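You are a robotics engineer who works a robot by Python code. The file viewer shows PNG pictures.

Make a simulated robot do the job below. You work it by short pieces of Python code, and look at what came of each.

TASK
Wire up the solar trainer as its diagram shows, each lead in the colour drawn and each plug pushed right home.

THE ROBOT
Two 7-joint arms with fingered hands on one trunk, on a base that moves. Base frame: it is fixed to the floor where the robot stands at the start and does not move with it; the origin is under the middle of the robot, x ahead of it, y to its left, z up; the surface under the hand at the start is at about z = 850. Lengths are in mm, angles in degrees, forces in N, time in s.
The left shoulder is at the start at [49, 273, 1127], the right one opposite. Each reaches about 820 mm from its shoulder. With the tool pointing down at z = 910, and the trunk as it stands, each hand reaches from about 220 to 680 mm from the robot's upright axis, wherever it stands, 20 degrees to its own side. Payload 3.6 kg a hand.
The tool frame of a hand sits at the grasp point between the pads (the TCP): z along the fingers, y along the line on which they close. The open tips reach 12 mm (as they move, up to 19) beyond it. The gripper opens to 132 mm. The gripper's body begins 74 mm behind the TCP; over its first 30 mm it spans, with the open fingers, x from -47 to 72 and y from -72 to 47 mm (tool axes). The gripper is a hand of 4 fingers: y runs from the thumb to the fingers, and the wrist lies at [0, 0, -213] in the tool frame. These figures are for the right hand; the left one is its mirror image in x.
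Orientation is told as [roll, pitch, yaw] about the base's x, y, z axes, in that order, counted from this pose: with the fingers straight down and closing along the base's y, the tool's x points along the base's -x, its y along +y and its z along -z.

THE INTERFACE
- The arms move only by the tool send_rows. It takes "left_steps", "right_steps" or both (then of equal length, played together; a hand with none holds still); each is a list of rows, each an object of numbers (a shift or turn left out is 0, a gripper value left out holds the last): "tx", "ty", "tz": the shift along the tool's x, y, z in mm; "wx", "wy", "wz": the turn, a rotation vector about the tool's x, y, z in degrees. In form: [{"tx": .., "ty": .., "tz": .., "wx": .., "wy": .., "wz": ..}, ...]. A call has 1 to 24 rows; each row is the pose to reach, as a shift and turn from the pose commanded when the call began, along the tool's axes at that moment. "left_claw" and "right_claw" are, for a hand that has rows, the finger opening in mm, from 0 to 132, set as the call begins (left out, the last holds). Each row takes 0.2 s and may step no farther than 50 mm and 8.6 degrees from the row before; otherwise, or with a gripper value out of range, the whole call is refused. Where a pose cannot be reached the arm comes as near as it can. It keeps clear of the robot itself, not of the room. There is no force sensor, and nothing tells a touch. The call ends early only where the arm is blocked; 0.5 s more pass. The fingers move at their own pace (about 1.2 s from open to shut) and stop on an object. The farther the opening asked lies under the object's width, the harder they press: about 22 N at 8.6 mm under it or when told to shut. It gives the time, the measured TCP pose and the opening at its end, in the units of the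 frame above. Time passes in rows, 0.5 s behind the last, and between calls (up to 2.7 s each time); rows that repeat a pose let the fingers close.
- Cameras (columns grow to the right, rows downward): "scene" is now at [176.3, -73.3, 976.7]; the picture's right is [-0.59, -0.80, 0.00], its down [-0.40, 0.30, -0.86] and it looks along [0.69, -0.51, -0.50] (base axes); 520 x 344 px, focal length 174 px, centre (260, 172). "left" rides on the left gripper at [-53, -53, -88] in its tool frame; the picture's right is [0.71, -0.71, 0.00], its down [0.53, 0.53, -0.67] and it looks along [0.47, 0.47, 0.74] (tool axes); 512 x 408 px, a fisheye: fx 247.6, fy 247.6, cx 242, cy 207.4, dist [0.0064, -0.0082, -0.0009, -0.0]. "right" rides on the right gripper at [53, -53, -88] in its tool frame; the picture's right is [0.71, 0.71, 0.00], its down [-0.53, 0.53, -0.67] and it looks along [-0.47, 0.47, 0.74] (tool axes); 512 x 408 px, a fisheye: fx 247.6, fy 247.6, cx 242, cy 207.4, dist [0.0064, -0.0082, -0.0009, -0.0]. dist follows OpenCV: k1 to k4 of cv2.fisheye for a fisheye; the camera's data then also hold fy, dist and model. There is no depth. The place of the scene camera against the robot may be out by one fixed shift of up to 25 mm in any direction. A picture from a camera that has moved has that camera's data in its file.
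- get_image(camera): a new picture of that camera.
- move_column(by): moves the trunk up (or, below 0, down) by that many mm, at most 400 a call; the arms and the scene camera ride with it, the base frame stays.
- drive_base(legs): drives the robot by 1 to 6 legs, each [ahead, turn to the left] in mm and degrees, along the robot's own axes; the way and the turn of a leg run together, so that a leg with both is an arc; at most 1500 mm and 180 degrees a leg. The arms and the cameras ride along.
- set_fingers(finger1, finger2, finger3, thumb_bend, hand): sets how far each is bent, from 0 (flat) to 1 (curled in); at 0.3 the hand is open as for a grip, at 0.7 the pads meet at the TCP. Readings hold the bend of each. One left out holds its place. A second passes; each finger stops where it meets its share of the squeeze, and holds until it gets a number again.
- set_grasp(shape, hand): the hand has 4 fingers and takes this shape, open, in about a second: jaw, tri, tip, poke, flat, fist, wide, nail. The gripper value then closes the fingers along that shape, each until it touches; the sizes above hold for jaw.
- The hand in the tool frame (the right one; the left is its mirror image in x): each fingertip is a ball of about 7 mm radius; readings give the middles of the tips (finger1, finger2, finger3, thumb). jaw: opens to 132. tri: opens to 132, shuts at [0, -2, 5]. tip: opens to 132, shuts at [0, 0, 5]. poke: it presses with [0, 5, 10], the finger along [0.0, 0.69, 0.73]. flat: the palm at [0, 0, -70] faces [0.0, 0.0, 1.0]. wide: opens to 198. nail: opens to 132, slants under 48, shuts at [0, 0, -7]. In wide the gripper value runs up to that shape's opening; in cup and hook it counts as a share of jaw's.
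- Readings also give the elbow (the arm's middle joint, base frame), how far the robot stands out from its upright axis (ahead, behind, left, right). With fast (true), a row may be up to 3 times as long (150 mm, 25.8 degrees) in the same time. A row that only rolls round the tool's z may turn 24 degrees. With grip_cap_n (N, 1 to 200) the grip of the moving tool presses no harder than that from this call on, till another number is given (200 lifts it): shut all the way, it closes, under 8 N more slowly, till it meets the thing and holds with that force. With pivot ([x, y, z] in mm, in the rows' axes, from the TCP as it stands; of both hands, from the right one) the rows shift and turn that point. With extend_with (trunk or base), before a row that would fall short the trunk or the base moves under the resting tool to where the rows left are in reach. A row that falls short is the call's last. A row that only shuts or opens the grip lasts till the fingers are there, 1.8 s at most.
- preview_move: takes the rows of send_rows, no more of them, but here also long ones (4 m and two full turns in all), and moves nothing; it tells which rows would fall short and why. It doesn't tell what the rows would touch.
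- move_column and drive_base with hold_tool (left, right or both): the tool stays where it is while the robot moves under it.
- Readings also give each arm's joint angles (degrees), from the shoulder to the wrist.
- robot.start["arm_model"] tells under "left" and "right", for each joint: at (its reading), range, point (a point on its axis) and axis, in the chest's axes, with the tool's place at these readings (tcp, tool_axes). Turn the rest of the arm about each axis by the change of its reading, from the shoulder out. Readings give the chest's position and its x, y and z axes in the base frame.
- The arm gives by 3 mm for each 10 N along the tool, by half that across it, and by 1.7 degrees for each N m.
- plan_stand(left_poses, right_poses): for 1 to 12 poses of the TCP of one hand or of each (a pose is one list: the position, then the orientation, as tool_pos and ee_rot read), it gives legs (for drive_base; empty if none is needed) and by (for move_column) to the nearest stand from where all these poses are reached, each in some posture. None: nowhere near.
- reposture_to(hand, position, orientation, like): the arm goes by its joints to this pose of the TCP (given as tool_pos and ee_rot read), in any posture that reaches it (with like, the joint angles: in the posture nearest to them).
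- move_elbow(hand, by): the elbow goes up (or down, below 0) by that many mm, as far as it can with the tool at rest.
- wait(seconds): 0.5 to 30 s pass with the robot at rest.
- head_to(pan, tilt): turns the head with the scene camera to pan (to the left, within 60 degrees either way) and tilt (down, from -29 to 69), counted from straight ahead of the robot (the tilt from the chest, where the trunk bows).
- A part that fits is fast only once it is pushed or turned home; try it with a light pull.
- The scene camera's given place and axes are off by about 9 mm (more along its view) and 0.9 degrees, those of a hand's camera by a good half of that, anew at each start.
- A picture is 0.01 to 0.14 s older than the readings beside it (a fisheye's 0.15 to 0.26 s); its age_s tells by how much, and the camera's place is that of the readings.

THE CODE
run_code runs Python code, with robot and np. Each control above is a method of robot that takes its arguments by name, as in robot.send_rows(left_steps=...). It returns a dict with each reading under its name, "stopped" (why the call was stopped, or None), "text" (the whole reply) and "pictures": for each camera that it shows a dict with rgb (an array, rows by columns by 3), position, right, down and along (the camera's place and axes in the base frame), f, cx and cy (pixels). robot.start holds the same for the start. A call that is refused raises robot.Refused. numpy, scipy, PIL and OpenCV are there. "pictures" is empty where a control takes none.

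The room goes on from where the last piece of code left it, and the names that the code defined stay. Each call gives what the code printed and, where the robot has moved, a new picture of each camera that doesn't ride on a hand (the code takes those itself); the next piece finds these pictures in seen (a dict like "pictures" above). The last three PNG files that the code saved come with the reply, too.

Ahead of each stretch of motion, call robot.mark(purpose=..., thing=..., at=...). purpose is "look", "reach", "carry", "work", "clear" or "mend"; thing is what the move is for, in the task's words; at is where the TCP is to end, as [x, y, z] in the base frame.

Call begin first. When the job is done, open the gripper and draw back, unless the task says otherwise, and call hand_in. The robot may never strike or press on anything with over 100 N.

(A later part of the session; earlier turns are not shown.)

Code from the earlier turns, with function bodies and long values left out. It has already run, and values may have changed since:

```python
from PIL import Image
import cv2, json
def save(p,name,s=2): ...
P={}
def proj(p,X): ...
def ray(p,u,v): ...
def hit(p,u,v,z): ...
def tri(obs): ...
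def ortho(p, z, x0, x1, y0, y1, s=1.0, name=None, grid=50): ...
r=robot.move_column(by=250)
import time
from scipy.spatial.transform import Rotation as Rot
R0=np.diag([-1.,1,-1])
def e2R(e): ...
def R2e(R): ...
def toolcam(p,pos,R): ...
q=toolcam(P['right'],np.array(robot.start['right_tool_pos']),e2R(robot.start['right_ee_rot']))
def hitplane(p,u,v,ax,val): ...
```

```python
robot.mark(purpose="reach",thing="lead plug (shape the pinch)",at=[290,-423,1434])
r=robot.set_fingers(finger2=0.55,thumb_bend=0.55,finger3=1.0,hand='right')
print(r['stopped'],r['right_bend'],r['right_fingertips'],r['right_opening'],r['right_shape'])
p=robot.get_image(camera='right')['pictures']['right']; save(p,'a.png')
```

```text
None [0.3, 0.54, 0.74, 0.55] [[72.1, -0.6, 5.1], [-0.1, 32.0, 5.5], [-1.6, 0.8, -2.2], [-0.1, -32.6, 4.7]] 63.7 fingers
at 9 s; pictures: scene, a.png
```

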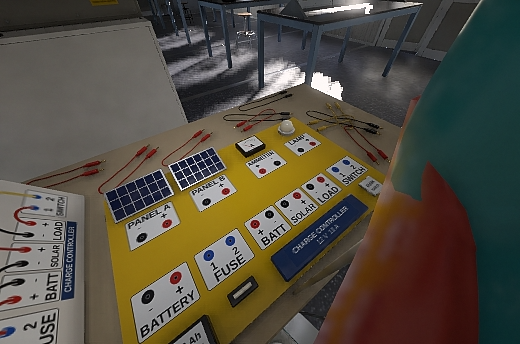

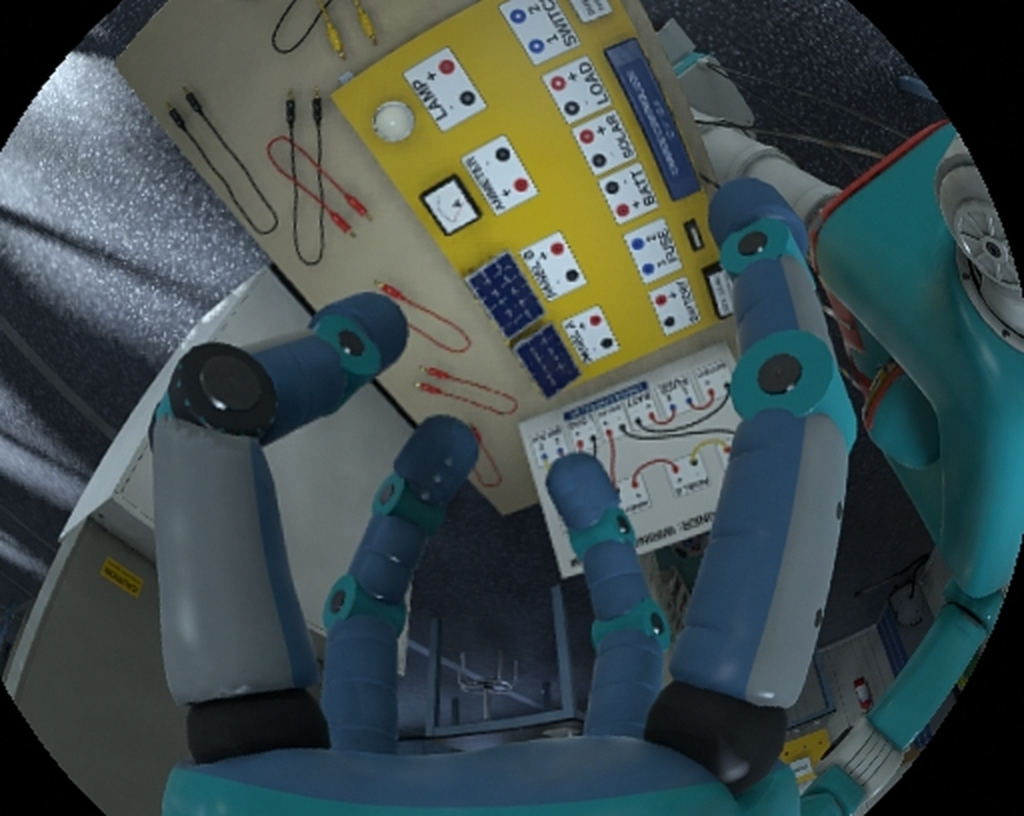

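```python
r=robot.get_image(camera='right')
print(r['text'])
p=r['pictures']['right']; save(p,'a.png')
```

```text
taken
at 9 s; pictures: a.png
```

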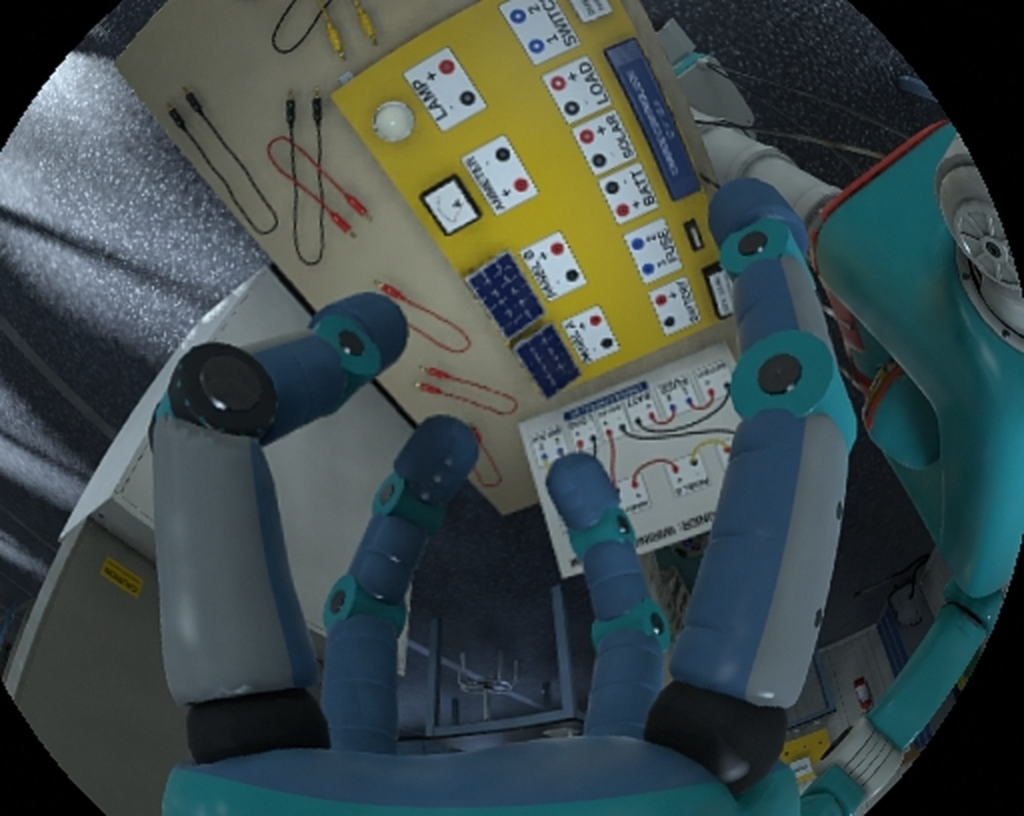

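```python
r=robot.wait(seconds=0.5)
print(r['stopped'],r['right_bend'],r['right_fingertips'],r['right_opening'],r['right_shape'])
S=r
q=toolcam(p,np.array(r['right_tool_pos']),e2R(r['right_ee_rot']))
print(q['position'])
for nm,u,v,val in [('base',255,725,9),('k1',225,388,10),('k2',351,343,8),('tip',375,325,0)]:
    print(nm,hitplane(q,u/2,v/2,0,val).round(1))
for nm,u,v,val in [('k1',338,601,-9),('k2',385,496,-8),('tip',440,452,0)]:
    print(nm,hitplane(q,u/2,v/2,1,val).round(1))
for nm,u,v,val in [('k1',657,628,9),('k2',622,526,8),('tip',578,482,0)]:
    print(nm,hitplane(q,u/2,v/2,0,val).round(1))
for t in r['right_fingertips']: print(proj(q,t)*2)
```

```text
None [0.3, 0.55, 0.86, 0.55] [[72.1, -0.6, 5.1], [0.3, 32.0, 4.5], [13.6, -0.5, -14.8], [-0.1, -32.6, 4.7]] 63.7 fingers
[ 53.65507821 -51.6        -88.80648953]
base [  9.  -35.3 -81.5]
k1 [ 10.  -49.9 -48.6]
k2 [  8.  -36.3 -23.6]
tip [  0.  -30.1  -1.8]
k1 [-30.8  -9.  -45.3]
k2 [-20.3  -8.  -22.7]
tip [-12.5   0.   -9.2]
k1 [  9.   47.6 -47. ]
k2 [  8.   42.  -20.3]
tip [-0.  37.7 -3.5]
[726.37285268 189.43176997]
[562.56150483 449.70336466]
[523.71026285 406.70077794]
[371.24910619 302.84708962]
at 10 s; pictures: scene
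```

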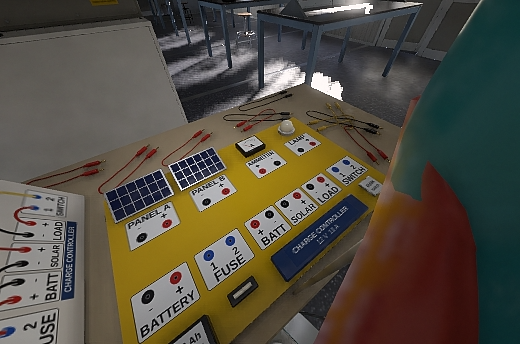

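```python
def fing(r,h='right'): print(r['stopped'],r[h+'_bend'],r[h+'_fingertips'],r[h+'_opening'],r[h+'_shape'],'t',r['clock'])
r=robot.set_fingers(finger1=1.0,hand='right'); fing(r)
r=robot.wait(seconds=0.6); fing(r)
p=robot.get_image(camera='right')['pictures']['right']; save(p,'a.png')
r=robot.wait(seconds=0.8); fing(r)
p=robot.get_image(camera='right')['pictures']['right']; save(p,'b.png')
```

```text
None [0.56, 0.55, 0.98, 0.55] [[26.6, 0.6, 9.0], [0.3, 32.0, 4.5], [17.8, -0.4, -35.8], [0.3, -32.2, 6.3]] 26.7 fingers t 11.2
None [0.73, 0.55, 1.0, 0.55] [[2.9, -0.6, -0.1], [0.3, 32.0, 4.5], [17.5, 0.2, -38.1], [0.3, -32.2, 6.3]] 17.5 fingers t 11.8
None [0.86, 0.55, 1.0, 0.55] [[-12.1, -0.2, -14.9], [0.3, 32.0, 4.5], [15.6, -0.3, -38.5], [0.3, -32.2, 6.3]] 24.7 fingers t 12.6
at 13 s; pictures: scene, a.png, b.png
```

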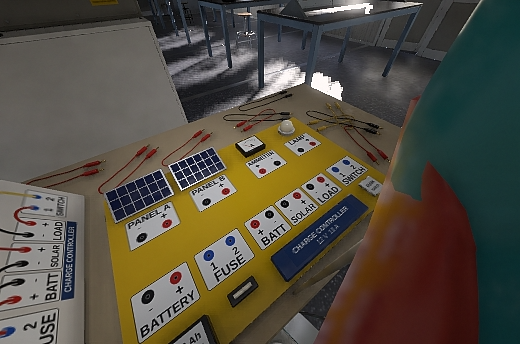

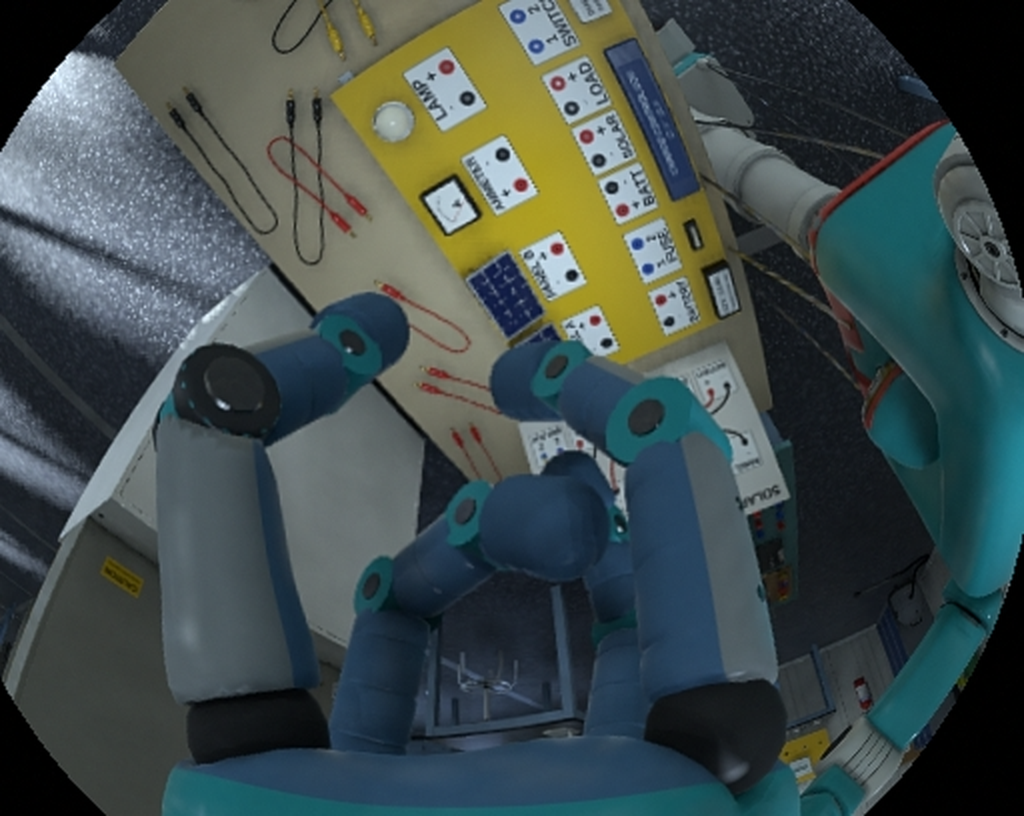

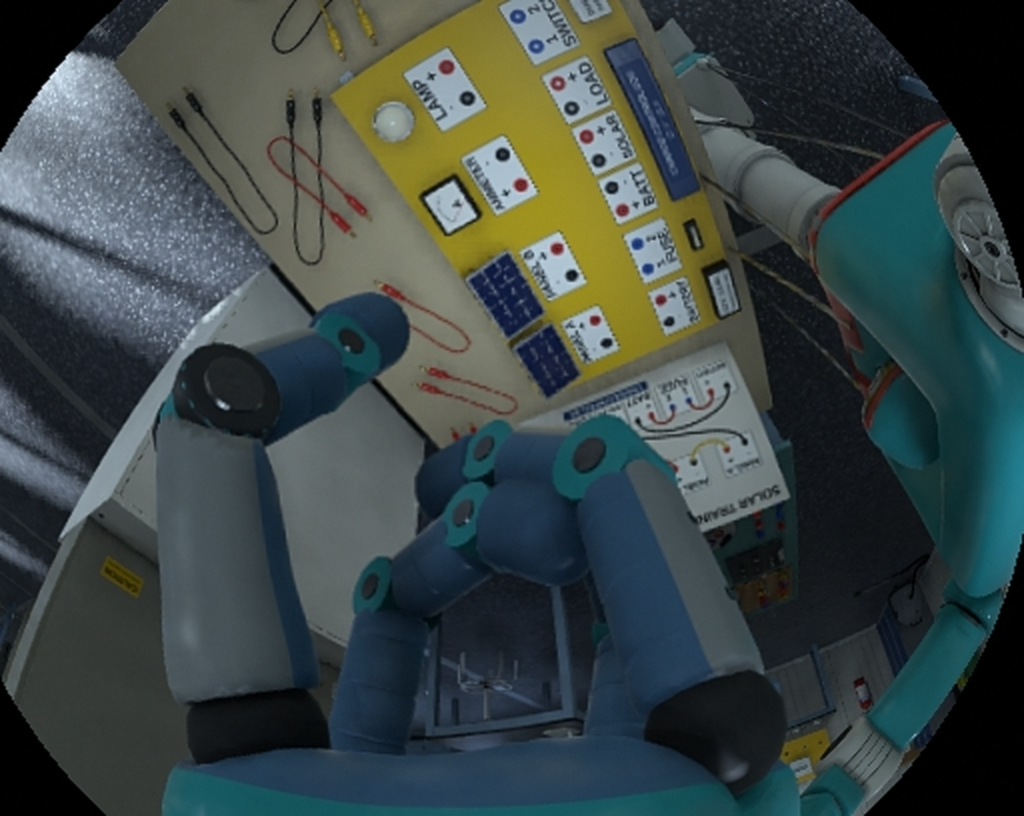

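```python
r=robot.wait(seconds=1.0); fing(r); S=r
p=robot.get_image(camera='right')['pictures']['right']; save(p,'a.png')
```

```text
None [0.87, 0.55, 1.0, 0.55] [[-11.9, 0.4, -18.8], [0.3, 32.0, 4.5], [16.9, -0.2, -40.4], [0.3, -32.2, 6.3]] 26.6 fingers t 13.6
at 14 s; pictures: scene, a.png
```

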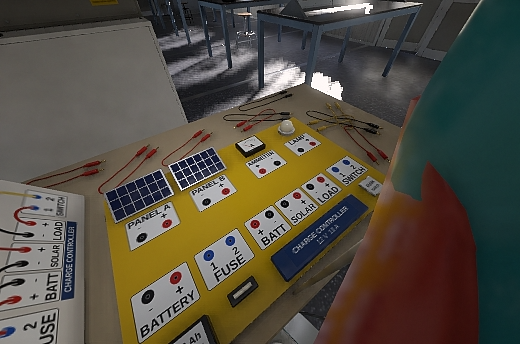

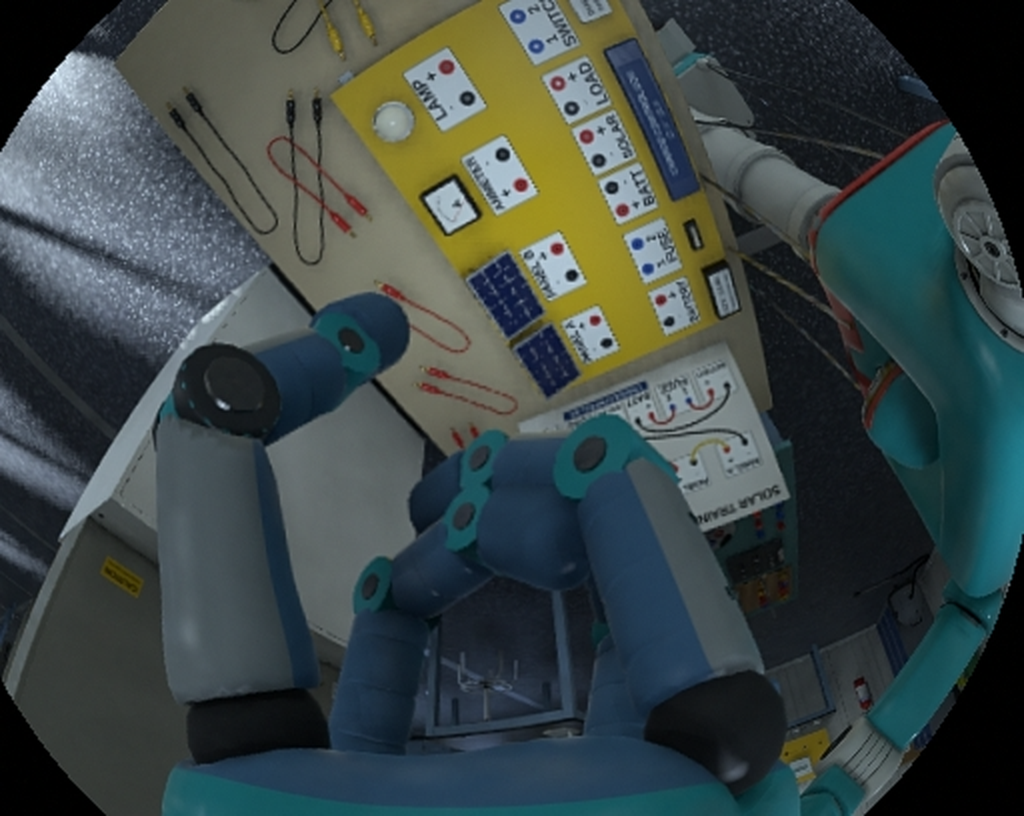

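```python
from scipy.optimize import least_squares
AM=robot.start['arm_model']
def rotv(a,deg):
    a=np.asarray(a,float); a=a/np.linalg.norm(a); t=np.radians(deg)
    K=np.array([[0,-a[2],a[1]],[a[2],0,-a[0]],[-a[1],a[0],0]])
    return np.eye(3)+np.sin(t)*K+(1-np.cos(t))*K@K
def fk(h,q):
    m=AM[h]; R=np.eye(3); t=np.zeros(3); pts=[]
    for i in range(7):
        pts.append(R@np.array(m['point'][i])+t)
        Ri=rotv(m['axis'][i],q[i]-m['at'][i]); p=np.array(m['point'][i])
        t=t+R@(p-Ri@p); R=R@Ri
    return R@np.array(m['tcp'])+t, R@np.array(m['tool_axes']).T, np.array(pts)
def chest(r): return np.array(r['chest position']),np.array(r['chest axes']).T
c,C=chest(S)
for h in('left','right'):
    p_,R_,pts=fk(h,S[h+'_joint angles']); print(c+C@p_,S[h+'_tool_pos'],R2e(C@R_),(pts@C.T+c).round())
def Rtilt(h,az,tilt):
    # tool z leans toward heading az by tilt from straight down. pick: camera side up
    a=np.radians(az); t=np.radians(tilt); d=np.array([np.cos(a),np.sin(a),0]); up=np.array([0,0,1.])
    z=np.sin(t)*d-np.cos(t)*up; xu=np.cos(t)*d+np.sin(t)*up
    x=xu if h=='right' else -xu
    return np.stack([x,np.cross(z,x),z],1)
def Rpick(h,az,tilt=45): return Rtilt(h,az,tilt)
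def Rins(h,az,tilt=45): return Rtilt(h,az+180,-tilt)   # tool z leans toward az, camera side low
PL={'R1':(740,-45,-115),'R2':(688,-160,-75),'R3':(620,-325,-85),'R4':(545,-460,90),'K1':(460,-615,-140),'K2':(570,-765,-105),'K3':(170,-700,180),'Y1':(345,-630,65),'Y2':(360,-770,-45),'R5':(135,-570,150)}
for k,(x,y,a) in PL.items():
    for h in('left','right'):
        try:
            r=robot.plan_stand(**{h+'_poses':[[x,y,840]+list(R2e(Rpick(h,a)).round(1))]})
            print(k,h,r['text'])
        except Exception as e: print(k,h,e)
```

```text
[ 416.74716114   -7.25029603 1429.0117575 ] [420.3, -7.3, 1425.8] [-0.05930079 -0.0426092   0.0300261 ] [[  19.  215. 1349.]
 [  37.  274. 1377.]
 [ 119.  272. 1421.]
 [ 308.  236. 1529.]
 [ 359.  167. 1572.]
 [ 417.   -7. 1642.]
 [ 417.   -7. 1587.]]
[ 287.52454609 -423.52317384 1435.7473918 ] [289.8, -424.0, 1433.8] [-0.05276866  0.07800689 -0.08605006] [[  19. -214. 1349.]
 [  24. -282. 1349.]
 [  11. -342. 1420.]
 [   9. -478. 1593.]
 [ 100. -473. 1626.]
 [ 288. -423. 1649.]
 [ 288. -423. 1594.]]
R1 left legs: [[0.0, -20.0], [877.9, 0.0], [0.0, 20.0]]
by: 0.0
R1 right legs: [[0.0, 21.8], [1211.7, 0.0], [0.0, -36.8]]
by: 0.0
R2 left legs: [[0.0, -60.0]]
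by: -200.0
R2 right legs: [[0.0, 60.0]]
by: -100.0
R3 left legs: [[0.0, -60.0]]
by: -200.0
R3 right legs: [[0.0, 30.0]]
by: -200.0
R4 left legs: [[0.0, -38.7], [960.5, 0.0], [0.0, 38.7]]
by: -100.0
R4 right legs: [[0.0, -90.0], [150.0, 0.0], [0.0, 120.0]]
by: -200.0
K1 left legs: [[0.0, -90.0], [150.0, 0.0]]
by: -200.0
K1 right legs: [[0.0, -90.0], [75.0, 0.0], [0.0, 120.0]]
by: -200.0
K2 left legs: [[0.0, -38.7], [960.5, 0.0], [0.0, 38.7]]
by: -100.0
K2 right legs: [[0.0, -20.0], [877.9, 0.0], [0.0, 20.0]]
by: 0.0
K3 left legs: [[0.0, 78.7], [-382.4, 0.0], [0.0, -138.7]]
by: -200.0
K3 right legs: [[0.0, -90.0], [75.0, 0.0], [0.0, 90.0]]
by: -200.0
Y1 left legs: [[0.0, 71.6], [-474.3, 0.0], [0.0, -131.6]]
by: -200.0
Y1 right legs: [[0.0, -90.0], [150.0, 0.0], [0.0, 90.0]]
by: -200.0
Y2 left legs: [[0.0, 78.7], [-382.4, 0.0], [0.0, -138.7]]
by: -200.0
Y2 right legs: []
by: -200.0
R5 left legs: [[0.0, 78.7], [-382.4, 0.0], [0.0, -138.7]]
by: -100.0
R5 right legs: []
by: -200.0
at 14 s; pictures: scene
```

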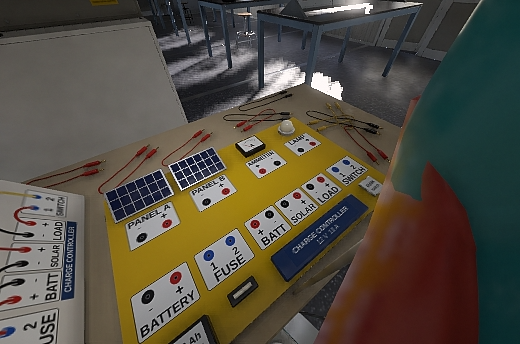

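```python
from scipy import ndimage as ndi
SOCK0={'BATTERY-':(303,18),'BATTERY+':(291,-26),'F1':(275,-86),'F2':(263,-131),'BATT+':(248,-188),'BATT-':(238,-225),'SOLAR-':(227,-267),'SOLAR+':(217,-304),'LOAD-':(206,-347),'LOAD+':(196,-384),'SW1':(182,-439),'SW2':(170,-483),
'A-':(406,-22),'A+':(393,-70),'B-':(370,-158),'B+':(358,-206),'AM+':(329,-313),'AM-':(317,-361),'L-':(294,-448),'L+':(282,-497)}
SK={k:np.array([x,y,850.]) for k,(x,y) in SOCK0.items()}
def patch(p,X,half,s,ex=(1,0,0),ey=(0,1,0)):
    n=int(2*half*s)+1; g=(np.arange(n)-(n-1)/2)/s
    a,b=np.meshgrid(g,g,indexing='ij')
    G=np.asarray(X)+a[...,None]*np.array(ex)+b[...,None]*np.array(ey)
    uv=proj(p,G).astype(np.float32)
    ok=(uv[...,0]>1)&(uv[...,0]<p['rgb'].shape[1]-2)&(uv[...,1]>1)&(uv[...,1]<p['rgb'].shape[0]-2)
    return cv2.remap(p['rgb'],uv[...,0],uv[...,1],cv2.INTER_LINEAR),G,ok
def find_socket(p,X,half=26,maxoff=14,rad=9.7):
    s=3
    im,G,ok=patch(p,X,half,s)
    g=im.astype(float).min(2)
    if ok.mean()<0.7: return None
    w=np.percentile(g[ok],90); d=np.percentile(g[ok],8)
    if w-d<30 or w<60: return None
    m=ndi.binary_fill_holes(g<(w+d)/2+0.05*(w-d))
    m=ndi.binary_opening(m,structure=cv2.getStructuringElement(cv2.MORPH_ELLIPSE,(13,13)))
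    lab,n=ndi.label(m); best=None
    for i in range(1,n+1):
        mm=lab==i; A=mm.sum()/s/s; r_=np.sqrt(A/np.pi)
        if not(rad-1.8<r_<rad+2): continue
        if not ok[ndi.binary_dilation(mm,iterations=3)].all(): continue
        c=G[mm].mean(0); ev=np.sqrt(np.linalg.eigvalsh(np.cov(G[mm][:,:2].T)))*2
        if ev[1]/ev[0]>1.25 or ev[1]*ev[0]>r_*r_*1.04: continue
        off=np.linalg.norm(c-X)
        if off<maxoff and(best is None or off<best[0]): best=(off,c,r_)
    return None if best is None else (proj(p,best[1]),best[2],best[1])
VIEWS=[]
def addview(name,cam,p,**kw):
    ob={}
    for k,X in SK.items():
        f=find_socket(corr(p,cam),X,**kw)
        if f is not None: ob[k]=f[0]
    VIEWS.append(dict(name=name,cam=cam,p=p,ob=ob)); return ob
CAL={c:np.zeros(6) for c in('scene','left','right')}
def corr(p,cam,cal=None):
    cal=CAL[cam] if cal is None else cal
    B=np.stack([p['right'],p['down'],p['along']],1)
    U,_,Vt=np.linalg.svd(B); B=U@Vt
    q=dict(p); q['position']=p['position']+B@cal[:3]
    B=B@Rot.from_rotvec(np.radians(cal[3:6])).as_matrix()
    q['right'],q['down'],q['along']=B.T
    return q
for n in['scene','left','right','scene2','left2','right2']:
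    ob=addview(n,n.rstrip('2'),P[n],maxoff=17,half=30); print(n,len(ob),list(ob))
```

```text
scene 11 ['BATTERY+', 'F1', 'F2', 'BATT+', 'BATT-', 'SOLAR-', 'SOLAR+', 'A-', 'A+', 'B-', 'B+']
left 12 ['BATTERY-', 'BATTERY+', 'F1', 'SOLAR-', 'SOLAR+', 'LOAD-', 'LOAD+', 'A-', 'A+', 'B-', 'B+', 'AM+']
right 19 ['BATTERY-', 'BATTERY+', 'F1', 'F2', 'BATT+', 'BATT-', 'SOLAR-', 'SOLAR+', 'LOAD-', 'LOAD+', 'SW1', 'A-', 'A+', 'B-', 'B+', 'AM+', 'AM-', 'L-', 'L+']
scene2 16 ['BATTERY-', 'BATTERY+', 'F1', 'F2', 'BATT+', 'BATT-', 'SOLAR-', 'SOLAR+', 'LOAD-', 'LOAD+', 'A-', 'A+', 'B-', 'B+', 'AM+', 'AM-']
left2 18 ['BATTERY-', 'BATTERY+', 'F1', 'F2', 'BATT+', 'BATT-', 'SOLAR-', 'SOLAR+', 'LOAD-', 'LOAD+', 'SW1', 'SW2', 'A-', 'A+', 'B-', 'B+', 'AM+', 'AM-']
right2 20 ['BATTERY-', 'BATTERY+', 'F1', 'F2', 'BATT+', 'BATT-', 'SOLAR-', 'SOLAR+', 'LOAD-', 'LOAD+', 'SW1', 'SW2', 'A-', 'A+', 'B-', 'B+', 'AM+', 'AM-', 'L-', 'L+']
at 14 s; pictures: none, as the robot has not moved
```

```python
NAMES=list(SOCK0)
def bundle(views,verbose=True):
    global SK,BOARD,UV
    n=len(NAMES); cams=list(CAL)
    def unpack(x):
        b=x[:4]; vfar=x[4]; us=np.r_[0,x[5:4+n]]; cal={c:x[4+n+6*i:10+n+6*i] for i,c in enumerate(cams)}
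        e=x[22+n:].reshape(-1,6); a=np.radians(b[3]); V=np.array([np.cos(a),np.sin(a),0]); U=np.array([np.sin(a),-np.cos(a),0])
        uv={k:(us[i],vfar if i>=12 else 0.) for i,k in enumerate(NAMES)}
        sk={k:b[:3]+U*uv[k][0]+V*uv[k][1] for k in NAMES}
        return b,uv,sk,cal,e
    def res(x,split=False):
        b,uv,sk,cal,e=unpack(x); out=[]
        for v,ei in zip(views,e):
            q=corr(v['p'],v['cam'],cal[v['cam']]+ei)
            out.append((proj(q,np.array([sk[k] for k in v['ob']]))-np.array(list(v['ob'].values()))).ravel()/0.25)
        if split: return out
        for c in cams: out.append(cal[c]/(np.array([8,8,8,.7,.7,.7]) if c=='scene' else np.array([3,3,3,.4,.4,.4])))
        for v,ei in zip(views,e): out.append(ei/(np.array([2,2,2,.2,.2,.2]) if v['cam']=='scene' else np.array([.9,.9,.9,.12,.12,.12])))
        return np.concatenate(out)
    o=SK[NAMES[0]]; U=np.array([-0.257,-0.966,0])
    x0=np.r_[o,-14.9,110,[(SK[k]-o)@U for k in NAMES[1:]],np.concatenate([CAL[c] for c in cams]),np.zeros(6*len(views))]
    s=least_squares(res,x0,loss='soft_l1',f_scale=2)
    b,uv,sk,cal,e=unpack(s.x); SK=sk; BOARD=b; UV=uv
    for c in cams: CAL[c]=cal[c].copy()
    if verbose:
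        print('board',b.round(2)); print({k:np.round(v,1).tolist() for k,v in uv.items()})
        for c in cams: print(c,CAL[c].round(2))
        for v,o_,ei in zip(views,res(s.x,True),e): print(v['name'],len(v['ob']),'rms px',(0.25*np.sqrt(np.mean(o_**2))).round(2),ei.round(2))
    for v,ei in zip(views,e): v['e']=ei
bundle(VIEWS)
old=VIEWS; VIEWS=[]
for v in old: addview(v['name'],v['cam'],v['p'],maxoff=8)
bundle(VIEWS)
```

```text
board [302.66  16.2  853.42 -14.85]
{'BATTERY-': [0.0, 0.0], 'BATTERY+': [45.9, 0.0], 'F1': [107.8, 0.0], 'F2': [153.9, 0.0], 'BATT+': [212.7, 0.0], 'BATT-': [250.6, 0.0], 'SOLAR-': [294.5, 0.0], 'SOLAR+': [332.4, 0.0], 'LOAD-': [376.3, 0.0], 'LOAD+': [414.3, 0.0], 'SW1': [471.0, 0.0], 'SW2': [517.0, 0.0], 'A-': [13.0, 109.9], 'A+': [62.9, 109.9], 'B-': [152.6, 109.9], 'B+': [202.6, 109.9], 'AM+': [312.3, 109.9], 'AM-': [362.2, 109.9], 'L-': [452.1, 109.9], 'L+': [502.0, 109.9]}
scene [ 2.76 -0.51 -8.3  -0.93 -0.22  0.75]
left [-0.92  0.94 -0.69 -0.11  0.21 -0.04]
right [-2.   -1.73  1.07  0.01 -0.    0.38]
scene 11 rms px 0.04 [-0.41 -0.84 -0.77 -0.02 -0.03  0.02]
left 12 rms px 0.05 [-0.23  0.43  0.08 -0.07  0.   -0.  ]
right 19 rms px 0.04 [-0.08 -0.04  0.17 -0.02  0.02  0.02]
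scene2 16 rms px 0.03 [ 0.59  0.81  0.3  -0.04  0.01  0.03]
left2 18 rms px 0.03 [ 0.14 -0.34 -0.14  0.06  0.02 -0.  ]
right2 20 rms px 0.03 [-0.09 -0.11 -0.08  0.02 -0.02  0.01]
board [302.55  16.02 853.5  -14.85]
{'BATTERY-': [0.0, 0.0], 'BATTERY+': [45.8, 0.0], 'F1': [107.8, 0.0], 'F2': [153.8, 0.0], 'BATT+': [212.6, 0.0], 'BATT-': [250.5, 0.0], 'SOLAR-': [294.4, 0.0], 'SOLAR+': [332.3, 0.0], 'LOAD-': [376.2, 0.0], 'LOAD+': [414.1, 0.0], 'SW1': [470.9, 0.0], 'SW2': [517.0, 0.0], 'A-': [12.9, 109.9], 'A+': [62.8, 109.9], 'B-': [152.6, 109.9], 'B+': [202.5, 109.9], 'AM+': [312.1, 109.9], 'AM-': [362.0, 109.9], 'L-': [451.9, 109.9], 'L+': [501.8, 109.9]}
scene [ 2.95 -0.39 -8.33 -0.89 -0.23  0.76]
left [-0.94  0.81 -0.72 -0.12  0.23 -0.04]
right [-1.95 -1.71  1.03  0.01 -0.    0.37]
scene 20 rms px 0.05 [-0.44 -0.91 -0.78 -0.02 -0.02  0.02]
left 12 rms px 0.05 [-0.2   0.43  0.08 -0.08  0.   -0.  ]
right 19 rms px 0.04 [-0.09 -0.05  0.17 -0.02  0.02  0.02]
scene2 20 rms px 0.04 [ 0.63  0.88  0.3  -0.04  0.01  0.04]
left2 18 rms px 0.04 [ 0.12 -0.35 -0.14  0.06  0.02 -0.  ]
right2 20 rms px 0.03 [-0.08 -0.1  -0.08  0.02 -0.02  0.01]
at 14 s; pictures: none, as the robot has not moved
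```

```python
UN=dict(zip(NAMES,[(u,0) for u in(0,46,108,154,213,251,295,333,377,415,472,518)]+[(u,110) for u in(13,63,153,203,313,363,453,503)]))
def bundle(views,verbose=True):
    global SK,BOARD,UA,VA
    cams=list(CAL)
    def unpack(x):
        b=x[:4]; cal={c:x[4+6*i:10+6*i] for i,c in enumerate(cams)}
        e=x[22:].reshape(-1,6); a=np.radians(b[3]); V=np.array([np.cos(a),np.sin(a),0]); U=np.array([np.sin(a),-np.cos(a),0])
        return b,U,V,{k:b[:3]+U*UN[k][0]+V*UN[k][1] for k in NAMES},cal,e
    def res(x,split=False):
        b,U,V,sk,cal,e=unpack(x); out=[]
        for v,ei in zip(views,e):
            q=corr(v['p'],v['cam'],cal[v['cam']]+ei)
            out.append((proj(q,np.array([sk[k] for k in v['ob']]))-np.array(list(v['ob'].values()))).ravel()/0.15)
        if split: return out
        for c in cams: out.append(cal[c]/(np.array([8,8,8,.7,.7,.7]) if c=='scene' else np.array([3,3,3,.4,.4,.4])))
        for v,ei in zip(views,e): out.append(ei/(np.array([2,2,2,.2,.2,.2]) if v['cam']=='scene' else np.array([.7,.7,.7,.1,.1,.1])))
        return np.concatenate(out)
    x0=np.r_[BOARD,np.concatenate([CAL[c] for c in cams]),np.zeros(6*len(views))]
    s=least_squares(res,x0,loss='soft_l1',f_scale=2)
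    BOARD,UA,VA,SK,cal,e=unpack(s.x)
    for c in cams: CAL[c]=cal[c].copy()
    for v,ei in zip(views,e): v['e']=ei
    if verbose:
        print('board',BOARD.round(2))
        for c in cams: print(c,CAL[c].round(2))
        if verbose>1:
            for v,o_,ei in zip(views,res(s.x,True),e): print(v['name'],len(v['ob']),'rms px',(0.15*np.sqrt(np.mean(o_**2))).round(2),ei.round(2))
bundle(VIEWS,2)
Q={v['name']:corr(v['p'],v['cam'],CAL[v['cam']]+v['e']) for v in VIEWS}
Q['diag']=corr(P['diag'],'scene')
def B2W(u,v,h=0): return BOARD[:3]+UA*u+VA*v+np.array([0,0,h])
def W2B(X): d=np.asarray(X)-BOARD[:3]; return np.array([d@UA,d@VA,d[2]])
def T(nm,*ob):
    X,e=tri([(Q[n],(u+.5)/s-.5,(v+.5)/s-.5) for n,u,v,s in ob]); print(nm,X.round(1),'board',W2B(X).round(),e)
T('R4 pin',('right',328,301,2),('right2',371,219,2),('scene2',727,398,3))
T('R3 pin',('right',338,380,2),('right2',376,284,2),('scene2',636,398,3))
T('R2 pin',('right',406,477,2),('right2',421,369,2),('scene2',477,441,3))
T('R1 pin near',('right',469,532,2),('right2',472,422,2),('scene2',312,506,3),('diag',1388,664,3))
T('R1 pin far',('right',446,535,2),('right2',452,427,2),('scene2',317,481,3),('diag',1407,652,3))
T('diag far bottom',('right2',518,423,2),('left2',342,16,2),('diag',1263,680,3))
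T('diag far top',('right2',560,578,2),('left2',147,109,2),('diag',1084,309,3))
T('diag near top',('left2',386,408,2),('left',345,605,2),('diag',529,220,3))
T('diag near bot',('left2',493,258,2),('left',497,353,2))
T('panelA rear L',('scene2',312,573,3),('scene',204,280,2),('right',570,518,2))
T('panelB rear R',('scene2',641,441,3),('scene',505,243,2),('right',465,386,2))
T('panelB front R',('scene2',678,502,3),('scene',531,288,2),('right',522,349,2))
T('lamp top',('scene2',862,360,3),('scene',705,222,2),('right',346,164,2))
T('ammeter',('scene2',752,428,3),('scene',603,254,2),('right',437,285,2))
T('table corner far R',('scene2',914,251,3),('right2',115,66,2))
T('table corner far L',('left2',154,48,2),('right2',503,516,2))
T('battery top',('left',663,294,2),('left2',609,214,2),('scene2',610,950,3))
T('ctrl top',('scene',709,560,2),('scene2',814,771,3))
```

```text
board [302.62  16.81 852.65 -14.9 ]
scene [ 2.56  0.37 -8.67 -0.89 -0.17  0.79]
left [-1.24  1.62 -0.39 -0.05  0.18 -0.02]
right [-3.03 -2.21  0.96  0.03  0.07  0.52]
scene 20 rms px 0.09 [-0.51 -0.87 -0.7  -0.03 -0.02  0.01]
left 12 rms px 0.03 [-0.18  0.29  0.13 -0.06 -0.01 -0.01]
right 19 rms px 0.05 [ 0.09 -0.11  0.32 -0.01  0.03  0.03]
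scene2 20 rms px 0.04 [ 0.67  0.89  0.21 -0.03  0.01  0.05]
left2 18 rms px 0.03 [ 0.12 -0.2  -0.15  0.06  0.02  0.01]
right2 20 rms px 0.04 [-0.24 -0.01 -0.27  0.01 -0.02  0.  ]
R4 pin [ 515.9 -427.7  827.3] board [375. 320. -25.] [array([ 0.3, -1.3]), array([ 0.1, -0.3]), array([-0.9, -0.6])]
R3 pin [ 594.5 -357.8  830.3] board [287. 378. -22.] [array([1. , 0.1]), array([-0.6, -0.7]), array([-0.5, -0.3])]
R2 pin [ 669.8 -198.6  831.4] board [114. 410. -21.] [array([ 0.2, -0.1]), array([-0.1, -0.7]), array([-0.9, -0.4])]
R1 pin near [699.1 -50.6 833.2] board [-37. 400. -19.] [array([ 0.8, -0.6]), array([-0.6, -0.3]), array([ 0.7, -0.3]), array([-1.9, -1.8])]
R1 pin far [735.4 -67.3 831.1] board [-30. 440. -22.] [array([ 0.4, -0.1]), array([-0.3, -0.4]), array([ 0.7, -0.2]), array([-1.6, -1.2])]
diag far bottom [644.   19.4 823.4] board [-90. 329. -29.] [array([-0.3, -0.7]), array([ 1.2, -0.7]), array([-3.3, -2.3])]
diag far top [ 689.7  160.9 1087.6] board [-239.  337.  235.] [array([ 0.1, -0.3]), array([ 0.3, -1.5]), array([-1.2, -0.6])]
diag near top [ 288.4  284.9 1088. ] board [-255.  -83.  235.] [array([-0.8, -0.2]), array([ 0.7, -0.8]), array([-1.3, -1.7])]
diag near bot [248.8 141.8 835.4] board [-107.  -84.  -17.] [array([-0.,  0.]), array([ 0.1, -0. ])]
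panelA rear L [535.4 -26.2 887.2] board [-18. 236.  35.] [array([1.2, 2.1]), array([ 0.4, -1.4]), array([-0.6,  1. ])]
panelB rear R [ 469.7 -275.5  885. ] board [239. 237.  32.] [array([-0.1,  0.2]), array([0.9, 0.3]), array([-0.1,  0.8])]
panelB front R [ 406.9 -257.3  861.3] board [238. 171.   9.] [array([-0.2,  0.1]), array([-0.3, -0.5]), array([ 0. , -0.7])]
lamp top [ 374.7 -495.4  893.1] board [476. 201.  40.] [array([0.2, 1.3]), array([ 2.2, -0.5]), array([-2.1,  3.4])]
ammeter [ 413.5 -365.2  869.9] board [341. 205.  17.] [array([0.2, 0.6]), array([1.1, 0.1]), array([-0.7,  1.7])]
table corner far R [ 557.4 -930.6  822.7] board [850. 490. -30.] [array([-1.2, -0.4]), array([ 0.6, -2. ])]
table corner far L [864.9 211.3 829.6] board [-333.  493.  -23.] [array([-0.2, -0.2]), array([ 0.2, -0.1])]
battery top [206.1 -31.1 874.3] board [ 71. -81.  22.] [array([0.1, 2.4]), array([-1. , -1.1]), array([ 1.9, -1.4])]
ctrl top [ 182.1 -158.3  857.2] board [200. -71.   5.] [array([0.5, 0.5]), array([-0.2, -0.2])]
at 14 s; pictures: none, as the robot has not moved
```

```python
def fkj(h,q):
    m=AM[h]; R=np.eye(3); t=np.zeros(3); pts=[]; ax=[]
    for i in range(7):
        p=np.array(m['point'][i]); a=np.array(m['axis'][i])
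        pts.append(R@p+t); ax.append(R@a)
        Ri=rotv(a,q[i]-m['at'][i]); t=t+R@(p-Ri@p); R=R@Ri
    tcp=R@np.array(m['tcp'])+t; pts=np.array(pts); ax=np.array(ax)
    J=np.vstack([np.cross(ax,tcp-pts).T,ax.T*200])*np.pi/180
    return tcp,R@np.array(m['tool_axes']).T,pts,J
def ik(h,p,R,q0,iters=60,soft=True):
    lo,hi=np.array(AM[h]['range']).T; q=np.array(q0,float); mid=(lo+hi)/2; half=(hi-lo)/2
    for it in range(iters):
        t,Rc,pts,J=fkj(h,q)
        e=np.r_[p-t,200*Rot.from_matrix(R@Rc.T).as_rotvec()]; ne=np.linalg.norm(e)
        if ne>80: e*=80/ne
        W=np.ones(7)
        for _ in range(3):
            Jw=J*W; Jp=Jw.T@np.linalg.inv(Jw@Jw.T+0.05*np.eye(6))
            x=(q-mid)/half; g=-np.sign(x)*np.maximum(np.abs(x)-0.7,0)*12*(it<iters-8)
            dq=W*(Jp@e+(np.eye(7)-Jp@Jw)@(g*W))
            bad=((q+dq>hi-2)&(dq>0))|((q+dq<lo+2)&(dq<0))
            if not bad.any(): break
            W[bad]=0.02
        q=np.clip(q+dq,lo+2,hi-2)
        if ne<0.3 and np.abs(dq).max()<0.2: break
    return q,ne,pts
def stand_frame(x,y,hd,cz):
    Rz=rotv([0,0,1],hd); pitch=np.interp(cz,[1097,1347],[2.87,0.08]); off=np.interp(cz,[1097,1347],[15,4])
    return np.array([x,y,cz])+Rz@[off,0,0],Rz@rotv([0,1,0],pitch)
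SEEDS=[[16,125,18,104,-45,107,117],[60,60,-30,80,0,40,0],[90,40,-60,70,-60,80,-60],[40,80,-20,90,-40,60,120],[40,80,-20,90,-40,60,-120],[10,40,0,90,60,-60,0],[90,60,-60,60,90,-60,0]]
def solve(h,p,R,st,seeds=SEEDS,allsol=False):
    c,C=stand_frame(*st); pl=C.T@(np.asarray(p)-c); Rl=C.T@R
    sh=np.array([25,-275 if h=='right' else 275,10]); w=pl-213*Rl[:,2]
    if np.linalg.norm(w-sh)>625: return [] if allsol else None
    out=[]
    for s in seeds:
        q,e,pts=ik(h,pl,Rl,s,40)
        if e<2:
            el=c+C@pts[3]
            if el[2]>1000:
                if not allsol: return q,el
                out.append((q.round(),el.round()))
    return out if allsol else None
t0=time.time()
st=(-4,0,0,1150)
for k in ['BATTERY-','F1','BATT+','SOLAR+','SW2','A-','B-','AM-','L+']:
    print(k,[az for az in range(-165,181,30) if solve('right',SK[k]+[0,0,30],Rins('right',az),st,SEEDS[:4]) is not None])
print(time.time()-t0)
```

```text
BATTERY- [-165, -135, -105, -75, -45, -15, 45, 75, 105, 135, 165]
F1 [-165, -135, -105, -75, -45, -15, 105, 135, 165]
BATT+ [-165, -135, -105, -75, -45, 105, 135, 165]
SOLAR+ [-165, -135, -105, 75, 105, 135, 165]
SW2 [-165, -135, 15, 45, 75, 105, 135, 165]
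A- [-165, -135, -105, -75, -45, -15, 15, 45, 75, 105, 135, 165]
B- [-165, -135, -105, -75, -45, -15, 45, 75, 105, 135, 165]
AM- [-165, -135, -105, -75, 45, 75, 105, 135, 165]
L+ [-165, -135, -105, -75, -15, 15, 45, 75, 105, 135, 165]
5.86399245262146
at 14 s; pictures: none, as the robot has not moved
```

```python
PL={'R1':(742,-45,-115),'R1b':(705,-25,-115),'R2':(695,-162,-72),'R3':(628,-325,-85),'R4':(550,-460,88),'K1':(462,-617,-143),'K2':(575,-765,-107),'K3':(175,-740,180),'Y1':(348,-635,65),'Y2':(362,-775,-45),'R5':(135,-570,150)}
t0=time.time()
for u in (-20,94,200,300,400):
    b=B2W(u,-288)
    for hd in (-15,0,20,40,60):
        st=(b[0],b[1],hd,1120)
        ok=[k for k,(x,y,a) in PL.items() if solve('right',[x,y,832],Rpick('right',a),st,SEEDS[:5]) is not None]
        print(u,hd,ok)
print(time.time()-t0)
```

```text
-20 -15 ['Y2', 'R5']
-20 0 ['R2', 'R3', 'Y2', 'R5']
-20 20 ['R2', 'R3', 'K1', 'Y2', 'R5']
-20 40 ['R1', 'R1b', 'R2', 'R3', 'K1', 'Y2', 'R5']
-20 60 ['R1', 'R1b', 'R2', 'R3']
94 -15 ['K3', 'Y1', 'Y2', 'R5']
94 0 ['R3', 'K1', 'K3', 'Y1', 'Y2', 'R5']
94 20 ['R2', 'R3', 'R4', 'K1', 'K3', 'Y1', 'Y2', 'R5']
94 40 ['R2', 'R3', 'R4', 'K1', 'K3', 'Y1', 'Y2', 'R5']
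94 60 ['R1', 'R1b', 'R2', 'R3', 'R4', 'K1', 'Y2', 'R5']
200 -15 ['K3', 'Y1', 'Y2', 'R5']
200 0 ['R4', 'K1', 'K3', 'Y1', 'Y2', 'R5']
200 20 ['R3', 'R4', 'K1', 'K2', 'K3', 'Y1', 'Y2', 'R5']
200 40 ['R2', 'R3', 'R4', 'K1', 'K2', 'K3', 'Y1', 'R5']
200 60 ['R2', 'R3', 'R4', 'K1', 'K2', 'K3', 'Y1', 'Y2', 'R5']
300 -15 ['K3', 'Y1', 'Y2', 'R5']
300 0 ['R4', 'K1', 'K3', 'Y1', 'Y2', 'R5']
300 20 ['R4', 'K1', 'K2', 'K3', 'Y1', 'R5']
300 40 ['R3', 'R4', 'K1', 'K2', 'K3', 'R5']
300 60 ['R2', 'R3', 'K1', 'K2', 'K3', 'Y1', 'R5']
400 -15 ['K3', 'Y1', 'Y2', 'R5']
400 0 ['R4', 'K3', 'Y1', 'Y2', 'R5']
400 20 ['R4', 'K1', 'K2', 'K3', 'Y1', 'Y2', 'R5']
400 40 ['R3', 'R4', 'K1', 'K2', 'K3', 'Y1', 'R5']
400 60 ['R3', 'R4', 'K1', 'K2', 'K3', 'Y1', 'R5']
4.847635269165039
at 14 s; pictures: none, as the robot has not moved
```

```python
t0=time.time()
for hd in (20,40):
  for cz in (1200,1350):
    st=(-4,0,hd,cz); print(hd,cz,[k for k,(x,y,a) in PL.items() if solve('right',[x,y,832],Rpick('right',a),st,SEEDS[:5]) is not None])
    for k in ['BATTERY-','F1','BATT+','SOLAR+','SW2','A-','B-','AM-','L+']:
        print('  ',k,[az for az in (-45,-15,15,45,75,105,135) if solve('right',SK[k]+[0,0,30],Rins('right',az),st,SEEDS[:5]) is not None])
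print(time.time()-t0)
```

```text
20 1200 ['R2', 'R3', 'R4', 'K1', 'K3', 'Y1', 'Y2', 'R5']
   BATTERY- [-45, -15, 15, 75, 105, 135]
   F1 [-45, -15, 105, 135]
   BATT+ [-45, 105, 135]
   SOLAR+ [75, 105, 135]
   SW2 [-15, 45, 75, 105, 135]
   A- [-45, -15, 15, 45, 75, 105, 135]
   B- [-45, 75, 105, 135]
   AM- [45, 75, 105, 135]
   L+ [-15, 15, 45, 75, 105, 135]
20 1350 ['Y2', 'R5']
   BATTERY- [-45, -15, 15, 45, 75, 105, 135]
   F1 [-45, -15, 15, 45, 75, 105, 135]
   BATT+ [-45, -15, 15, 45, 75, 105, 135]
   SOLAR+ [-45, -15, 15, 45, 75, 105, 135]
   SW2 [-45, -15, 15, 45, 75, 105, 135]
   A- [-45, -15, 15, 45, 75, 105, 135]
   B- [-45, -15, 15, 45, 75, 105, 135]
   AM- [-45, -15, 15, 45, 75, 105, 135]
   L+ [-45, -15, 15, 45, 75, 105, 135]
40 1200 ['R2', 'R3', 'R4', 'K1', 'K3', 'Y2', 'R5']
   BATTERY- [-45, -15, 15, 135]
   F1 [-45, 135]
   BATT+ [135]
   SOLAR+ [15, 75, 105, 135]
   SW2 [-45, 15, 45, 75, 135]
   A- [-45, -15, 105, 135]
   B- [75, 105, 135]
   AM- [45, 75, 105, 135]
   L+ [-45, -15, 45, 75, 105, 135]
40 1350 ['R2', 'R3', 'Y2', 'R5']
   BATTERY- [-45, -15, 15, 45, 75, 105, 135]
   F1 [-45, -15, 15, 45, 75, 105, 135]
   BATT+ [-45, -15, 15, 45, 75, 105, 135]
   SOLAR+ [-45, -15, 15, 75, 105, 135]
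   SW2 [-45, 15, 45, 75, 105, 135]
   A- [-45, -15, 15, 45, 75, 105, 135]
   B- [-45, -15, 15, 45, 75, 105, 135]
   AM- [-45, -15, 15, 45, 75, 105, 135]
   L+ [-45, -15, 15, 45, 75, 105, 135]
14.403998851776123
at 14 s; pictures: none, as the robot has not moved
```

```python
def view(p,target,fov=40,size=600,up=(0,0,1),name=None,marks=(),gain=1.0):
    a=np.asarray(target,float)-p['position']; a/=np.linalg.norm(a)
    rt=np.cross(a,up); rt/=np.linalg.norm(rt); dn=np.cross(a,rt); f=size/2/np.tan(np.radians(fov/2))
    g=(np.arange(size)-size/2)/f; X,Y=np.meshgrid(g,g)
    uv=proj(p,p['position']+100*(a+X[...,None]*rt+Y[...,None]*dn)).astype(np.float32)
    im=cv2.remap(p['rgb'],uv[...,0],uv[...,1],cv2.INTER_CUBIC)
    im=np.clip(im.astype(float)*gain,0,255).astype(np.uint8)
    q=dict(position=p['position'],right=rt,down=dn,along=a,f=f,cx=size/2,cy=size/2,rgb=im.copy())
    for m in marks:
        u,v=proj(q,m); cv2.drawMarker(im,(int(round(u)),int(round(v))),(0,255,0),0,9,1)
    if name: Image.fromarray(im).save(name)
    return im,q
mk=[[0,0,z] for z in(0,200,400,600,800,1000)]
a,qa=view(Q['left2'],[-50,0,600],50,600,marks=mk,gain=1.5); b,qb=view(Q['right2'],[-50,0,600],50,600,marks=mk,gain=1.5)
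Image.fromarray(np.hstack([a,b])).save('a.png')
```

```text
at 14 s; pictures: a.png
```

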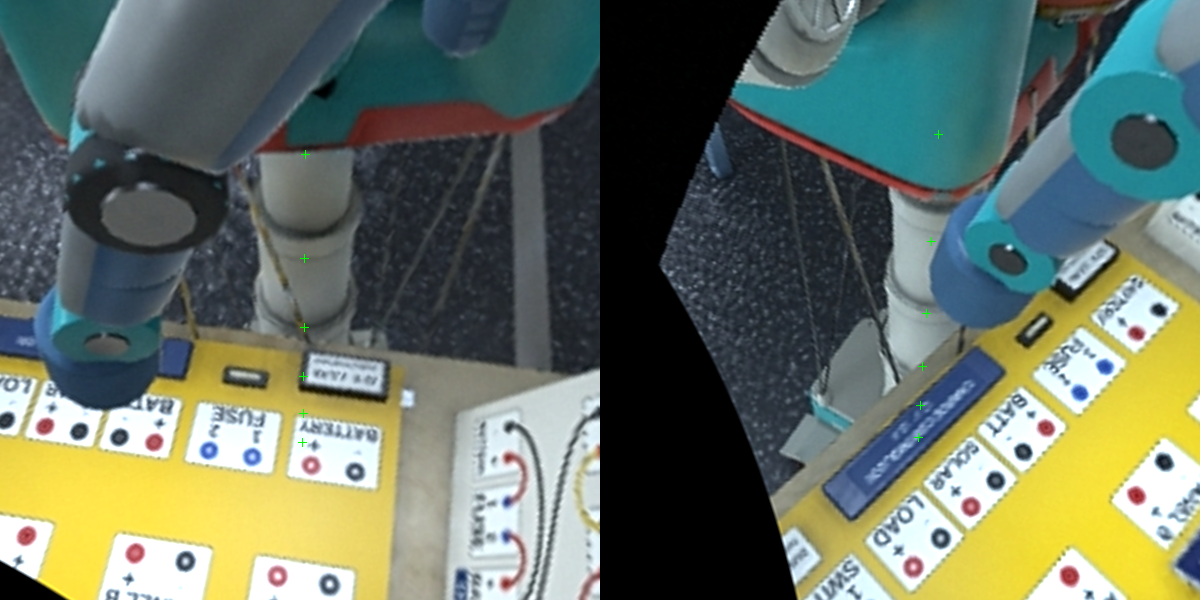

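```python
def upd(r,show=True):
    global S
    S=r
    if show or r['stopped']: print('t',r['clock'],'stop',r['stopped'],'pos',r['right_tool_pos'],r['right_ee_rot'],'q',r['right_joint angles'],'elb',r['right_elbow'],'chest',r['chest position'],r['robot x, y, heading'])
    return r
def cur(h='right'): return np.array(S[h+'_tool_pos']),e2R(S[h+'_ee_rot'])
robot.mark(purpose="reach",thing="red lead",at=[625,-325,900])
r=robot.set_fingers(finger1=0.55,finger3=0.6,hand='right'); fing(r)
r=upd(robot.head_to(pan=-60,tilt=50)); fing(r)
r=robot.set_fingers(finger1=1.0,hand='right'); fing(r)
r=upd(robot.drive_base(legs=[[0,40]])); fing(r)
print(r['text'])
```

```text
None [0.63, 0.55, 0.77, 0.55] [[18.8, 0.3, 3.6], [0.3, 32.0, 4.5], [-3.3, -0.2, -8.3], [0.3, -32.2, 6.3]] 22.4 fingers t 14.9
t 16.0 stop None pos [289.9, -424.0, 1433.8] [0.0, 0.1, 0.0] q [14.5, 140.5, 3.6, 102.0, -36.8, 96.6, 104.8] elb [11.8, -480.7, 1593.8] chest [-0.1, 0.4, 1347.1] [-3.8, 0.2, 0.2]
None [0.55, 0.55, 0.61, 0.55] [[31.9, -0.3, 5.3], [0.3, 32.0, 4.5], [-22.7, 0.8, 5.2], [0.3, -32.2, 6.3]] 29.7 fingers t 16.0
None [0.81, 0.55, 0.6, 0.56] [[-4.9, 0.5, -12.1], [0.3, 32.0, 4.5], [-22.7, 0.8, 5.2], [0.3, -32.2, 6.3]] 21.7 fingers t 17.3
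t 20.0 stop None pos [512.3, -156.8, 1434.6] [0.0, 0.1, 40.0] q [14.3, 140.7, 3.9, 101.9, -36.6, 96.5, 104.8] elb [336.1, -376.8, 1591.8] chest [19.8, -18.9, 1349.1] [20.0, -23.1, 39.9]
None [1.0, 0.55, 0.6, 0.56] [[-17.4, -0.3, -37.9], [0.3, 32.0, 4.5], [-22.7, 0.8, 5.2], [0.3, -32.2, 6.3]] 42.1 fingers t 20.0
clock: 20.0
left_tool_pos: [344.3, 244.9, 1426.1]
left_ee_rot: [0.0, 0.1, 40.0]
left_opening: 131.9
left_shape: jaw
left_bend: [0.3, 0.3, 0.3, 0.3]
left_fingertips: [[-73.4, 0.1, 4.8], [0.0, 72.2, 4.3], [73.3, 0.2, 5.2], [0.1, -73.0, 4.8]]
left_joint angles: [117.6, 23.7, -63.5, 63.1, -68.0, 110.8, -18.3]
left_elbow: [104.6, 362.0, 1531.8]
right_tool_pos: [512.3, -156.8, 1434.6]
right_ee_rot: [0.0, 0.1, 40.0]
right_opening: 42.1
right_shape: fingers
right_bend: [1.0, 0.55, 0.6, 0.56]
right_fingertips: [[-17.4, -0.3, -37.9], [0.3, 32.0, 4.5], [-22.7, 0.8, 5.2], [0.3, -32.2, 6.3]]
right_joint angles: [14.3, 140.7, 3.9, 101.9, -36.6, 96.5, 104.8]
right_elbow: [336.1, -376.8, 1591.8]
trunk travel left (down, up): [-625.0, 51.0]
robot x, y, heading: [20.0, -23.1, 39.9]
stands out: [500.0, 254.0, 341.0, 551.0]
chest position: [19.8, -18.9, 1349.1]
chest axes: [[0.7661, 0.6427, -0.0015], [-0.6427, 0.7661, 0.0], [0.0012, 0.001, 1.0]]
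head pan, tilt: [-60.0, 50.1]
at 20 s; pictures: scene
```

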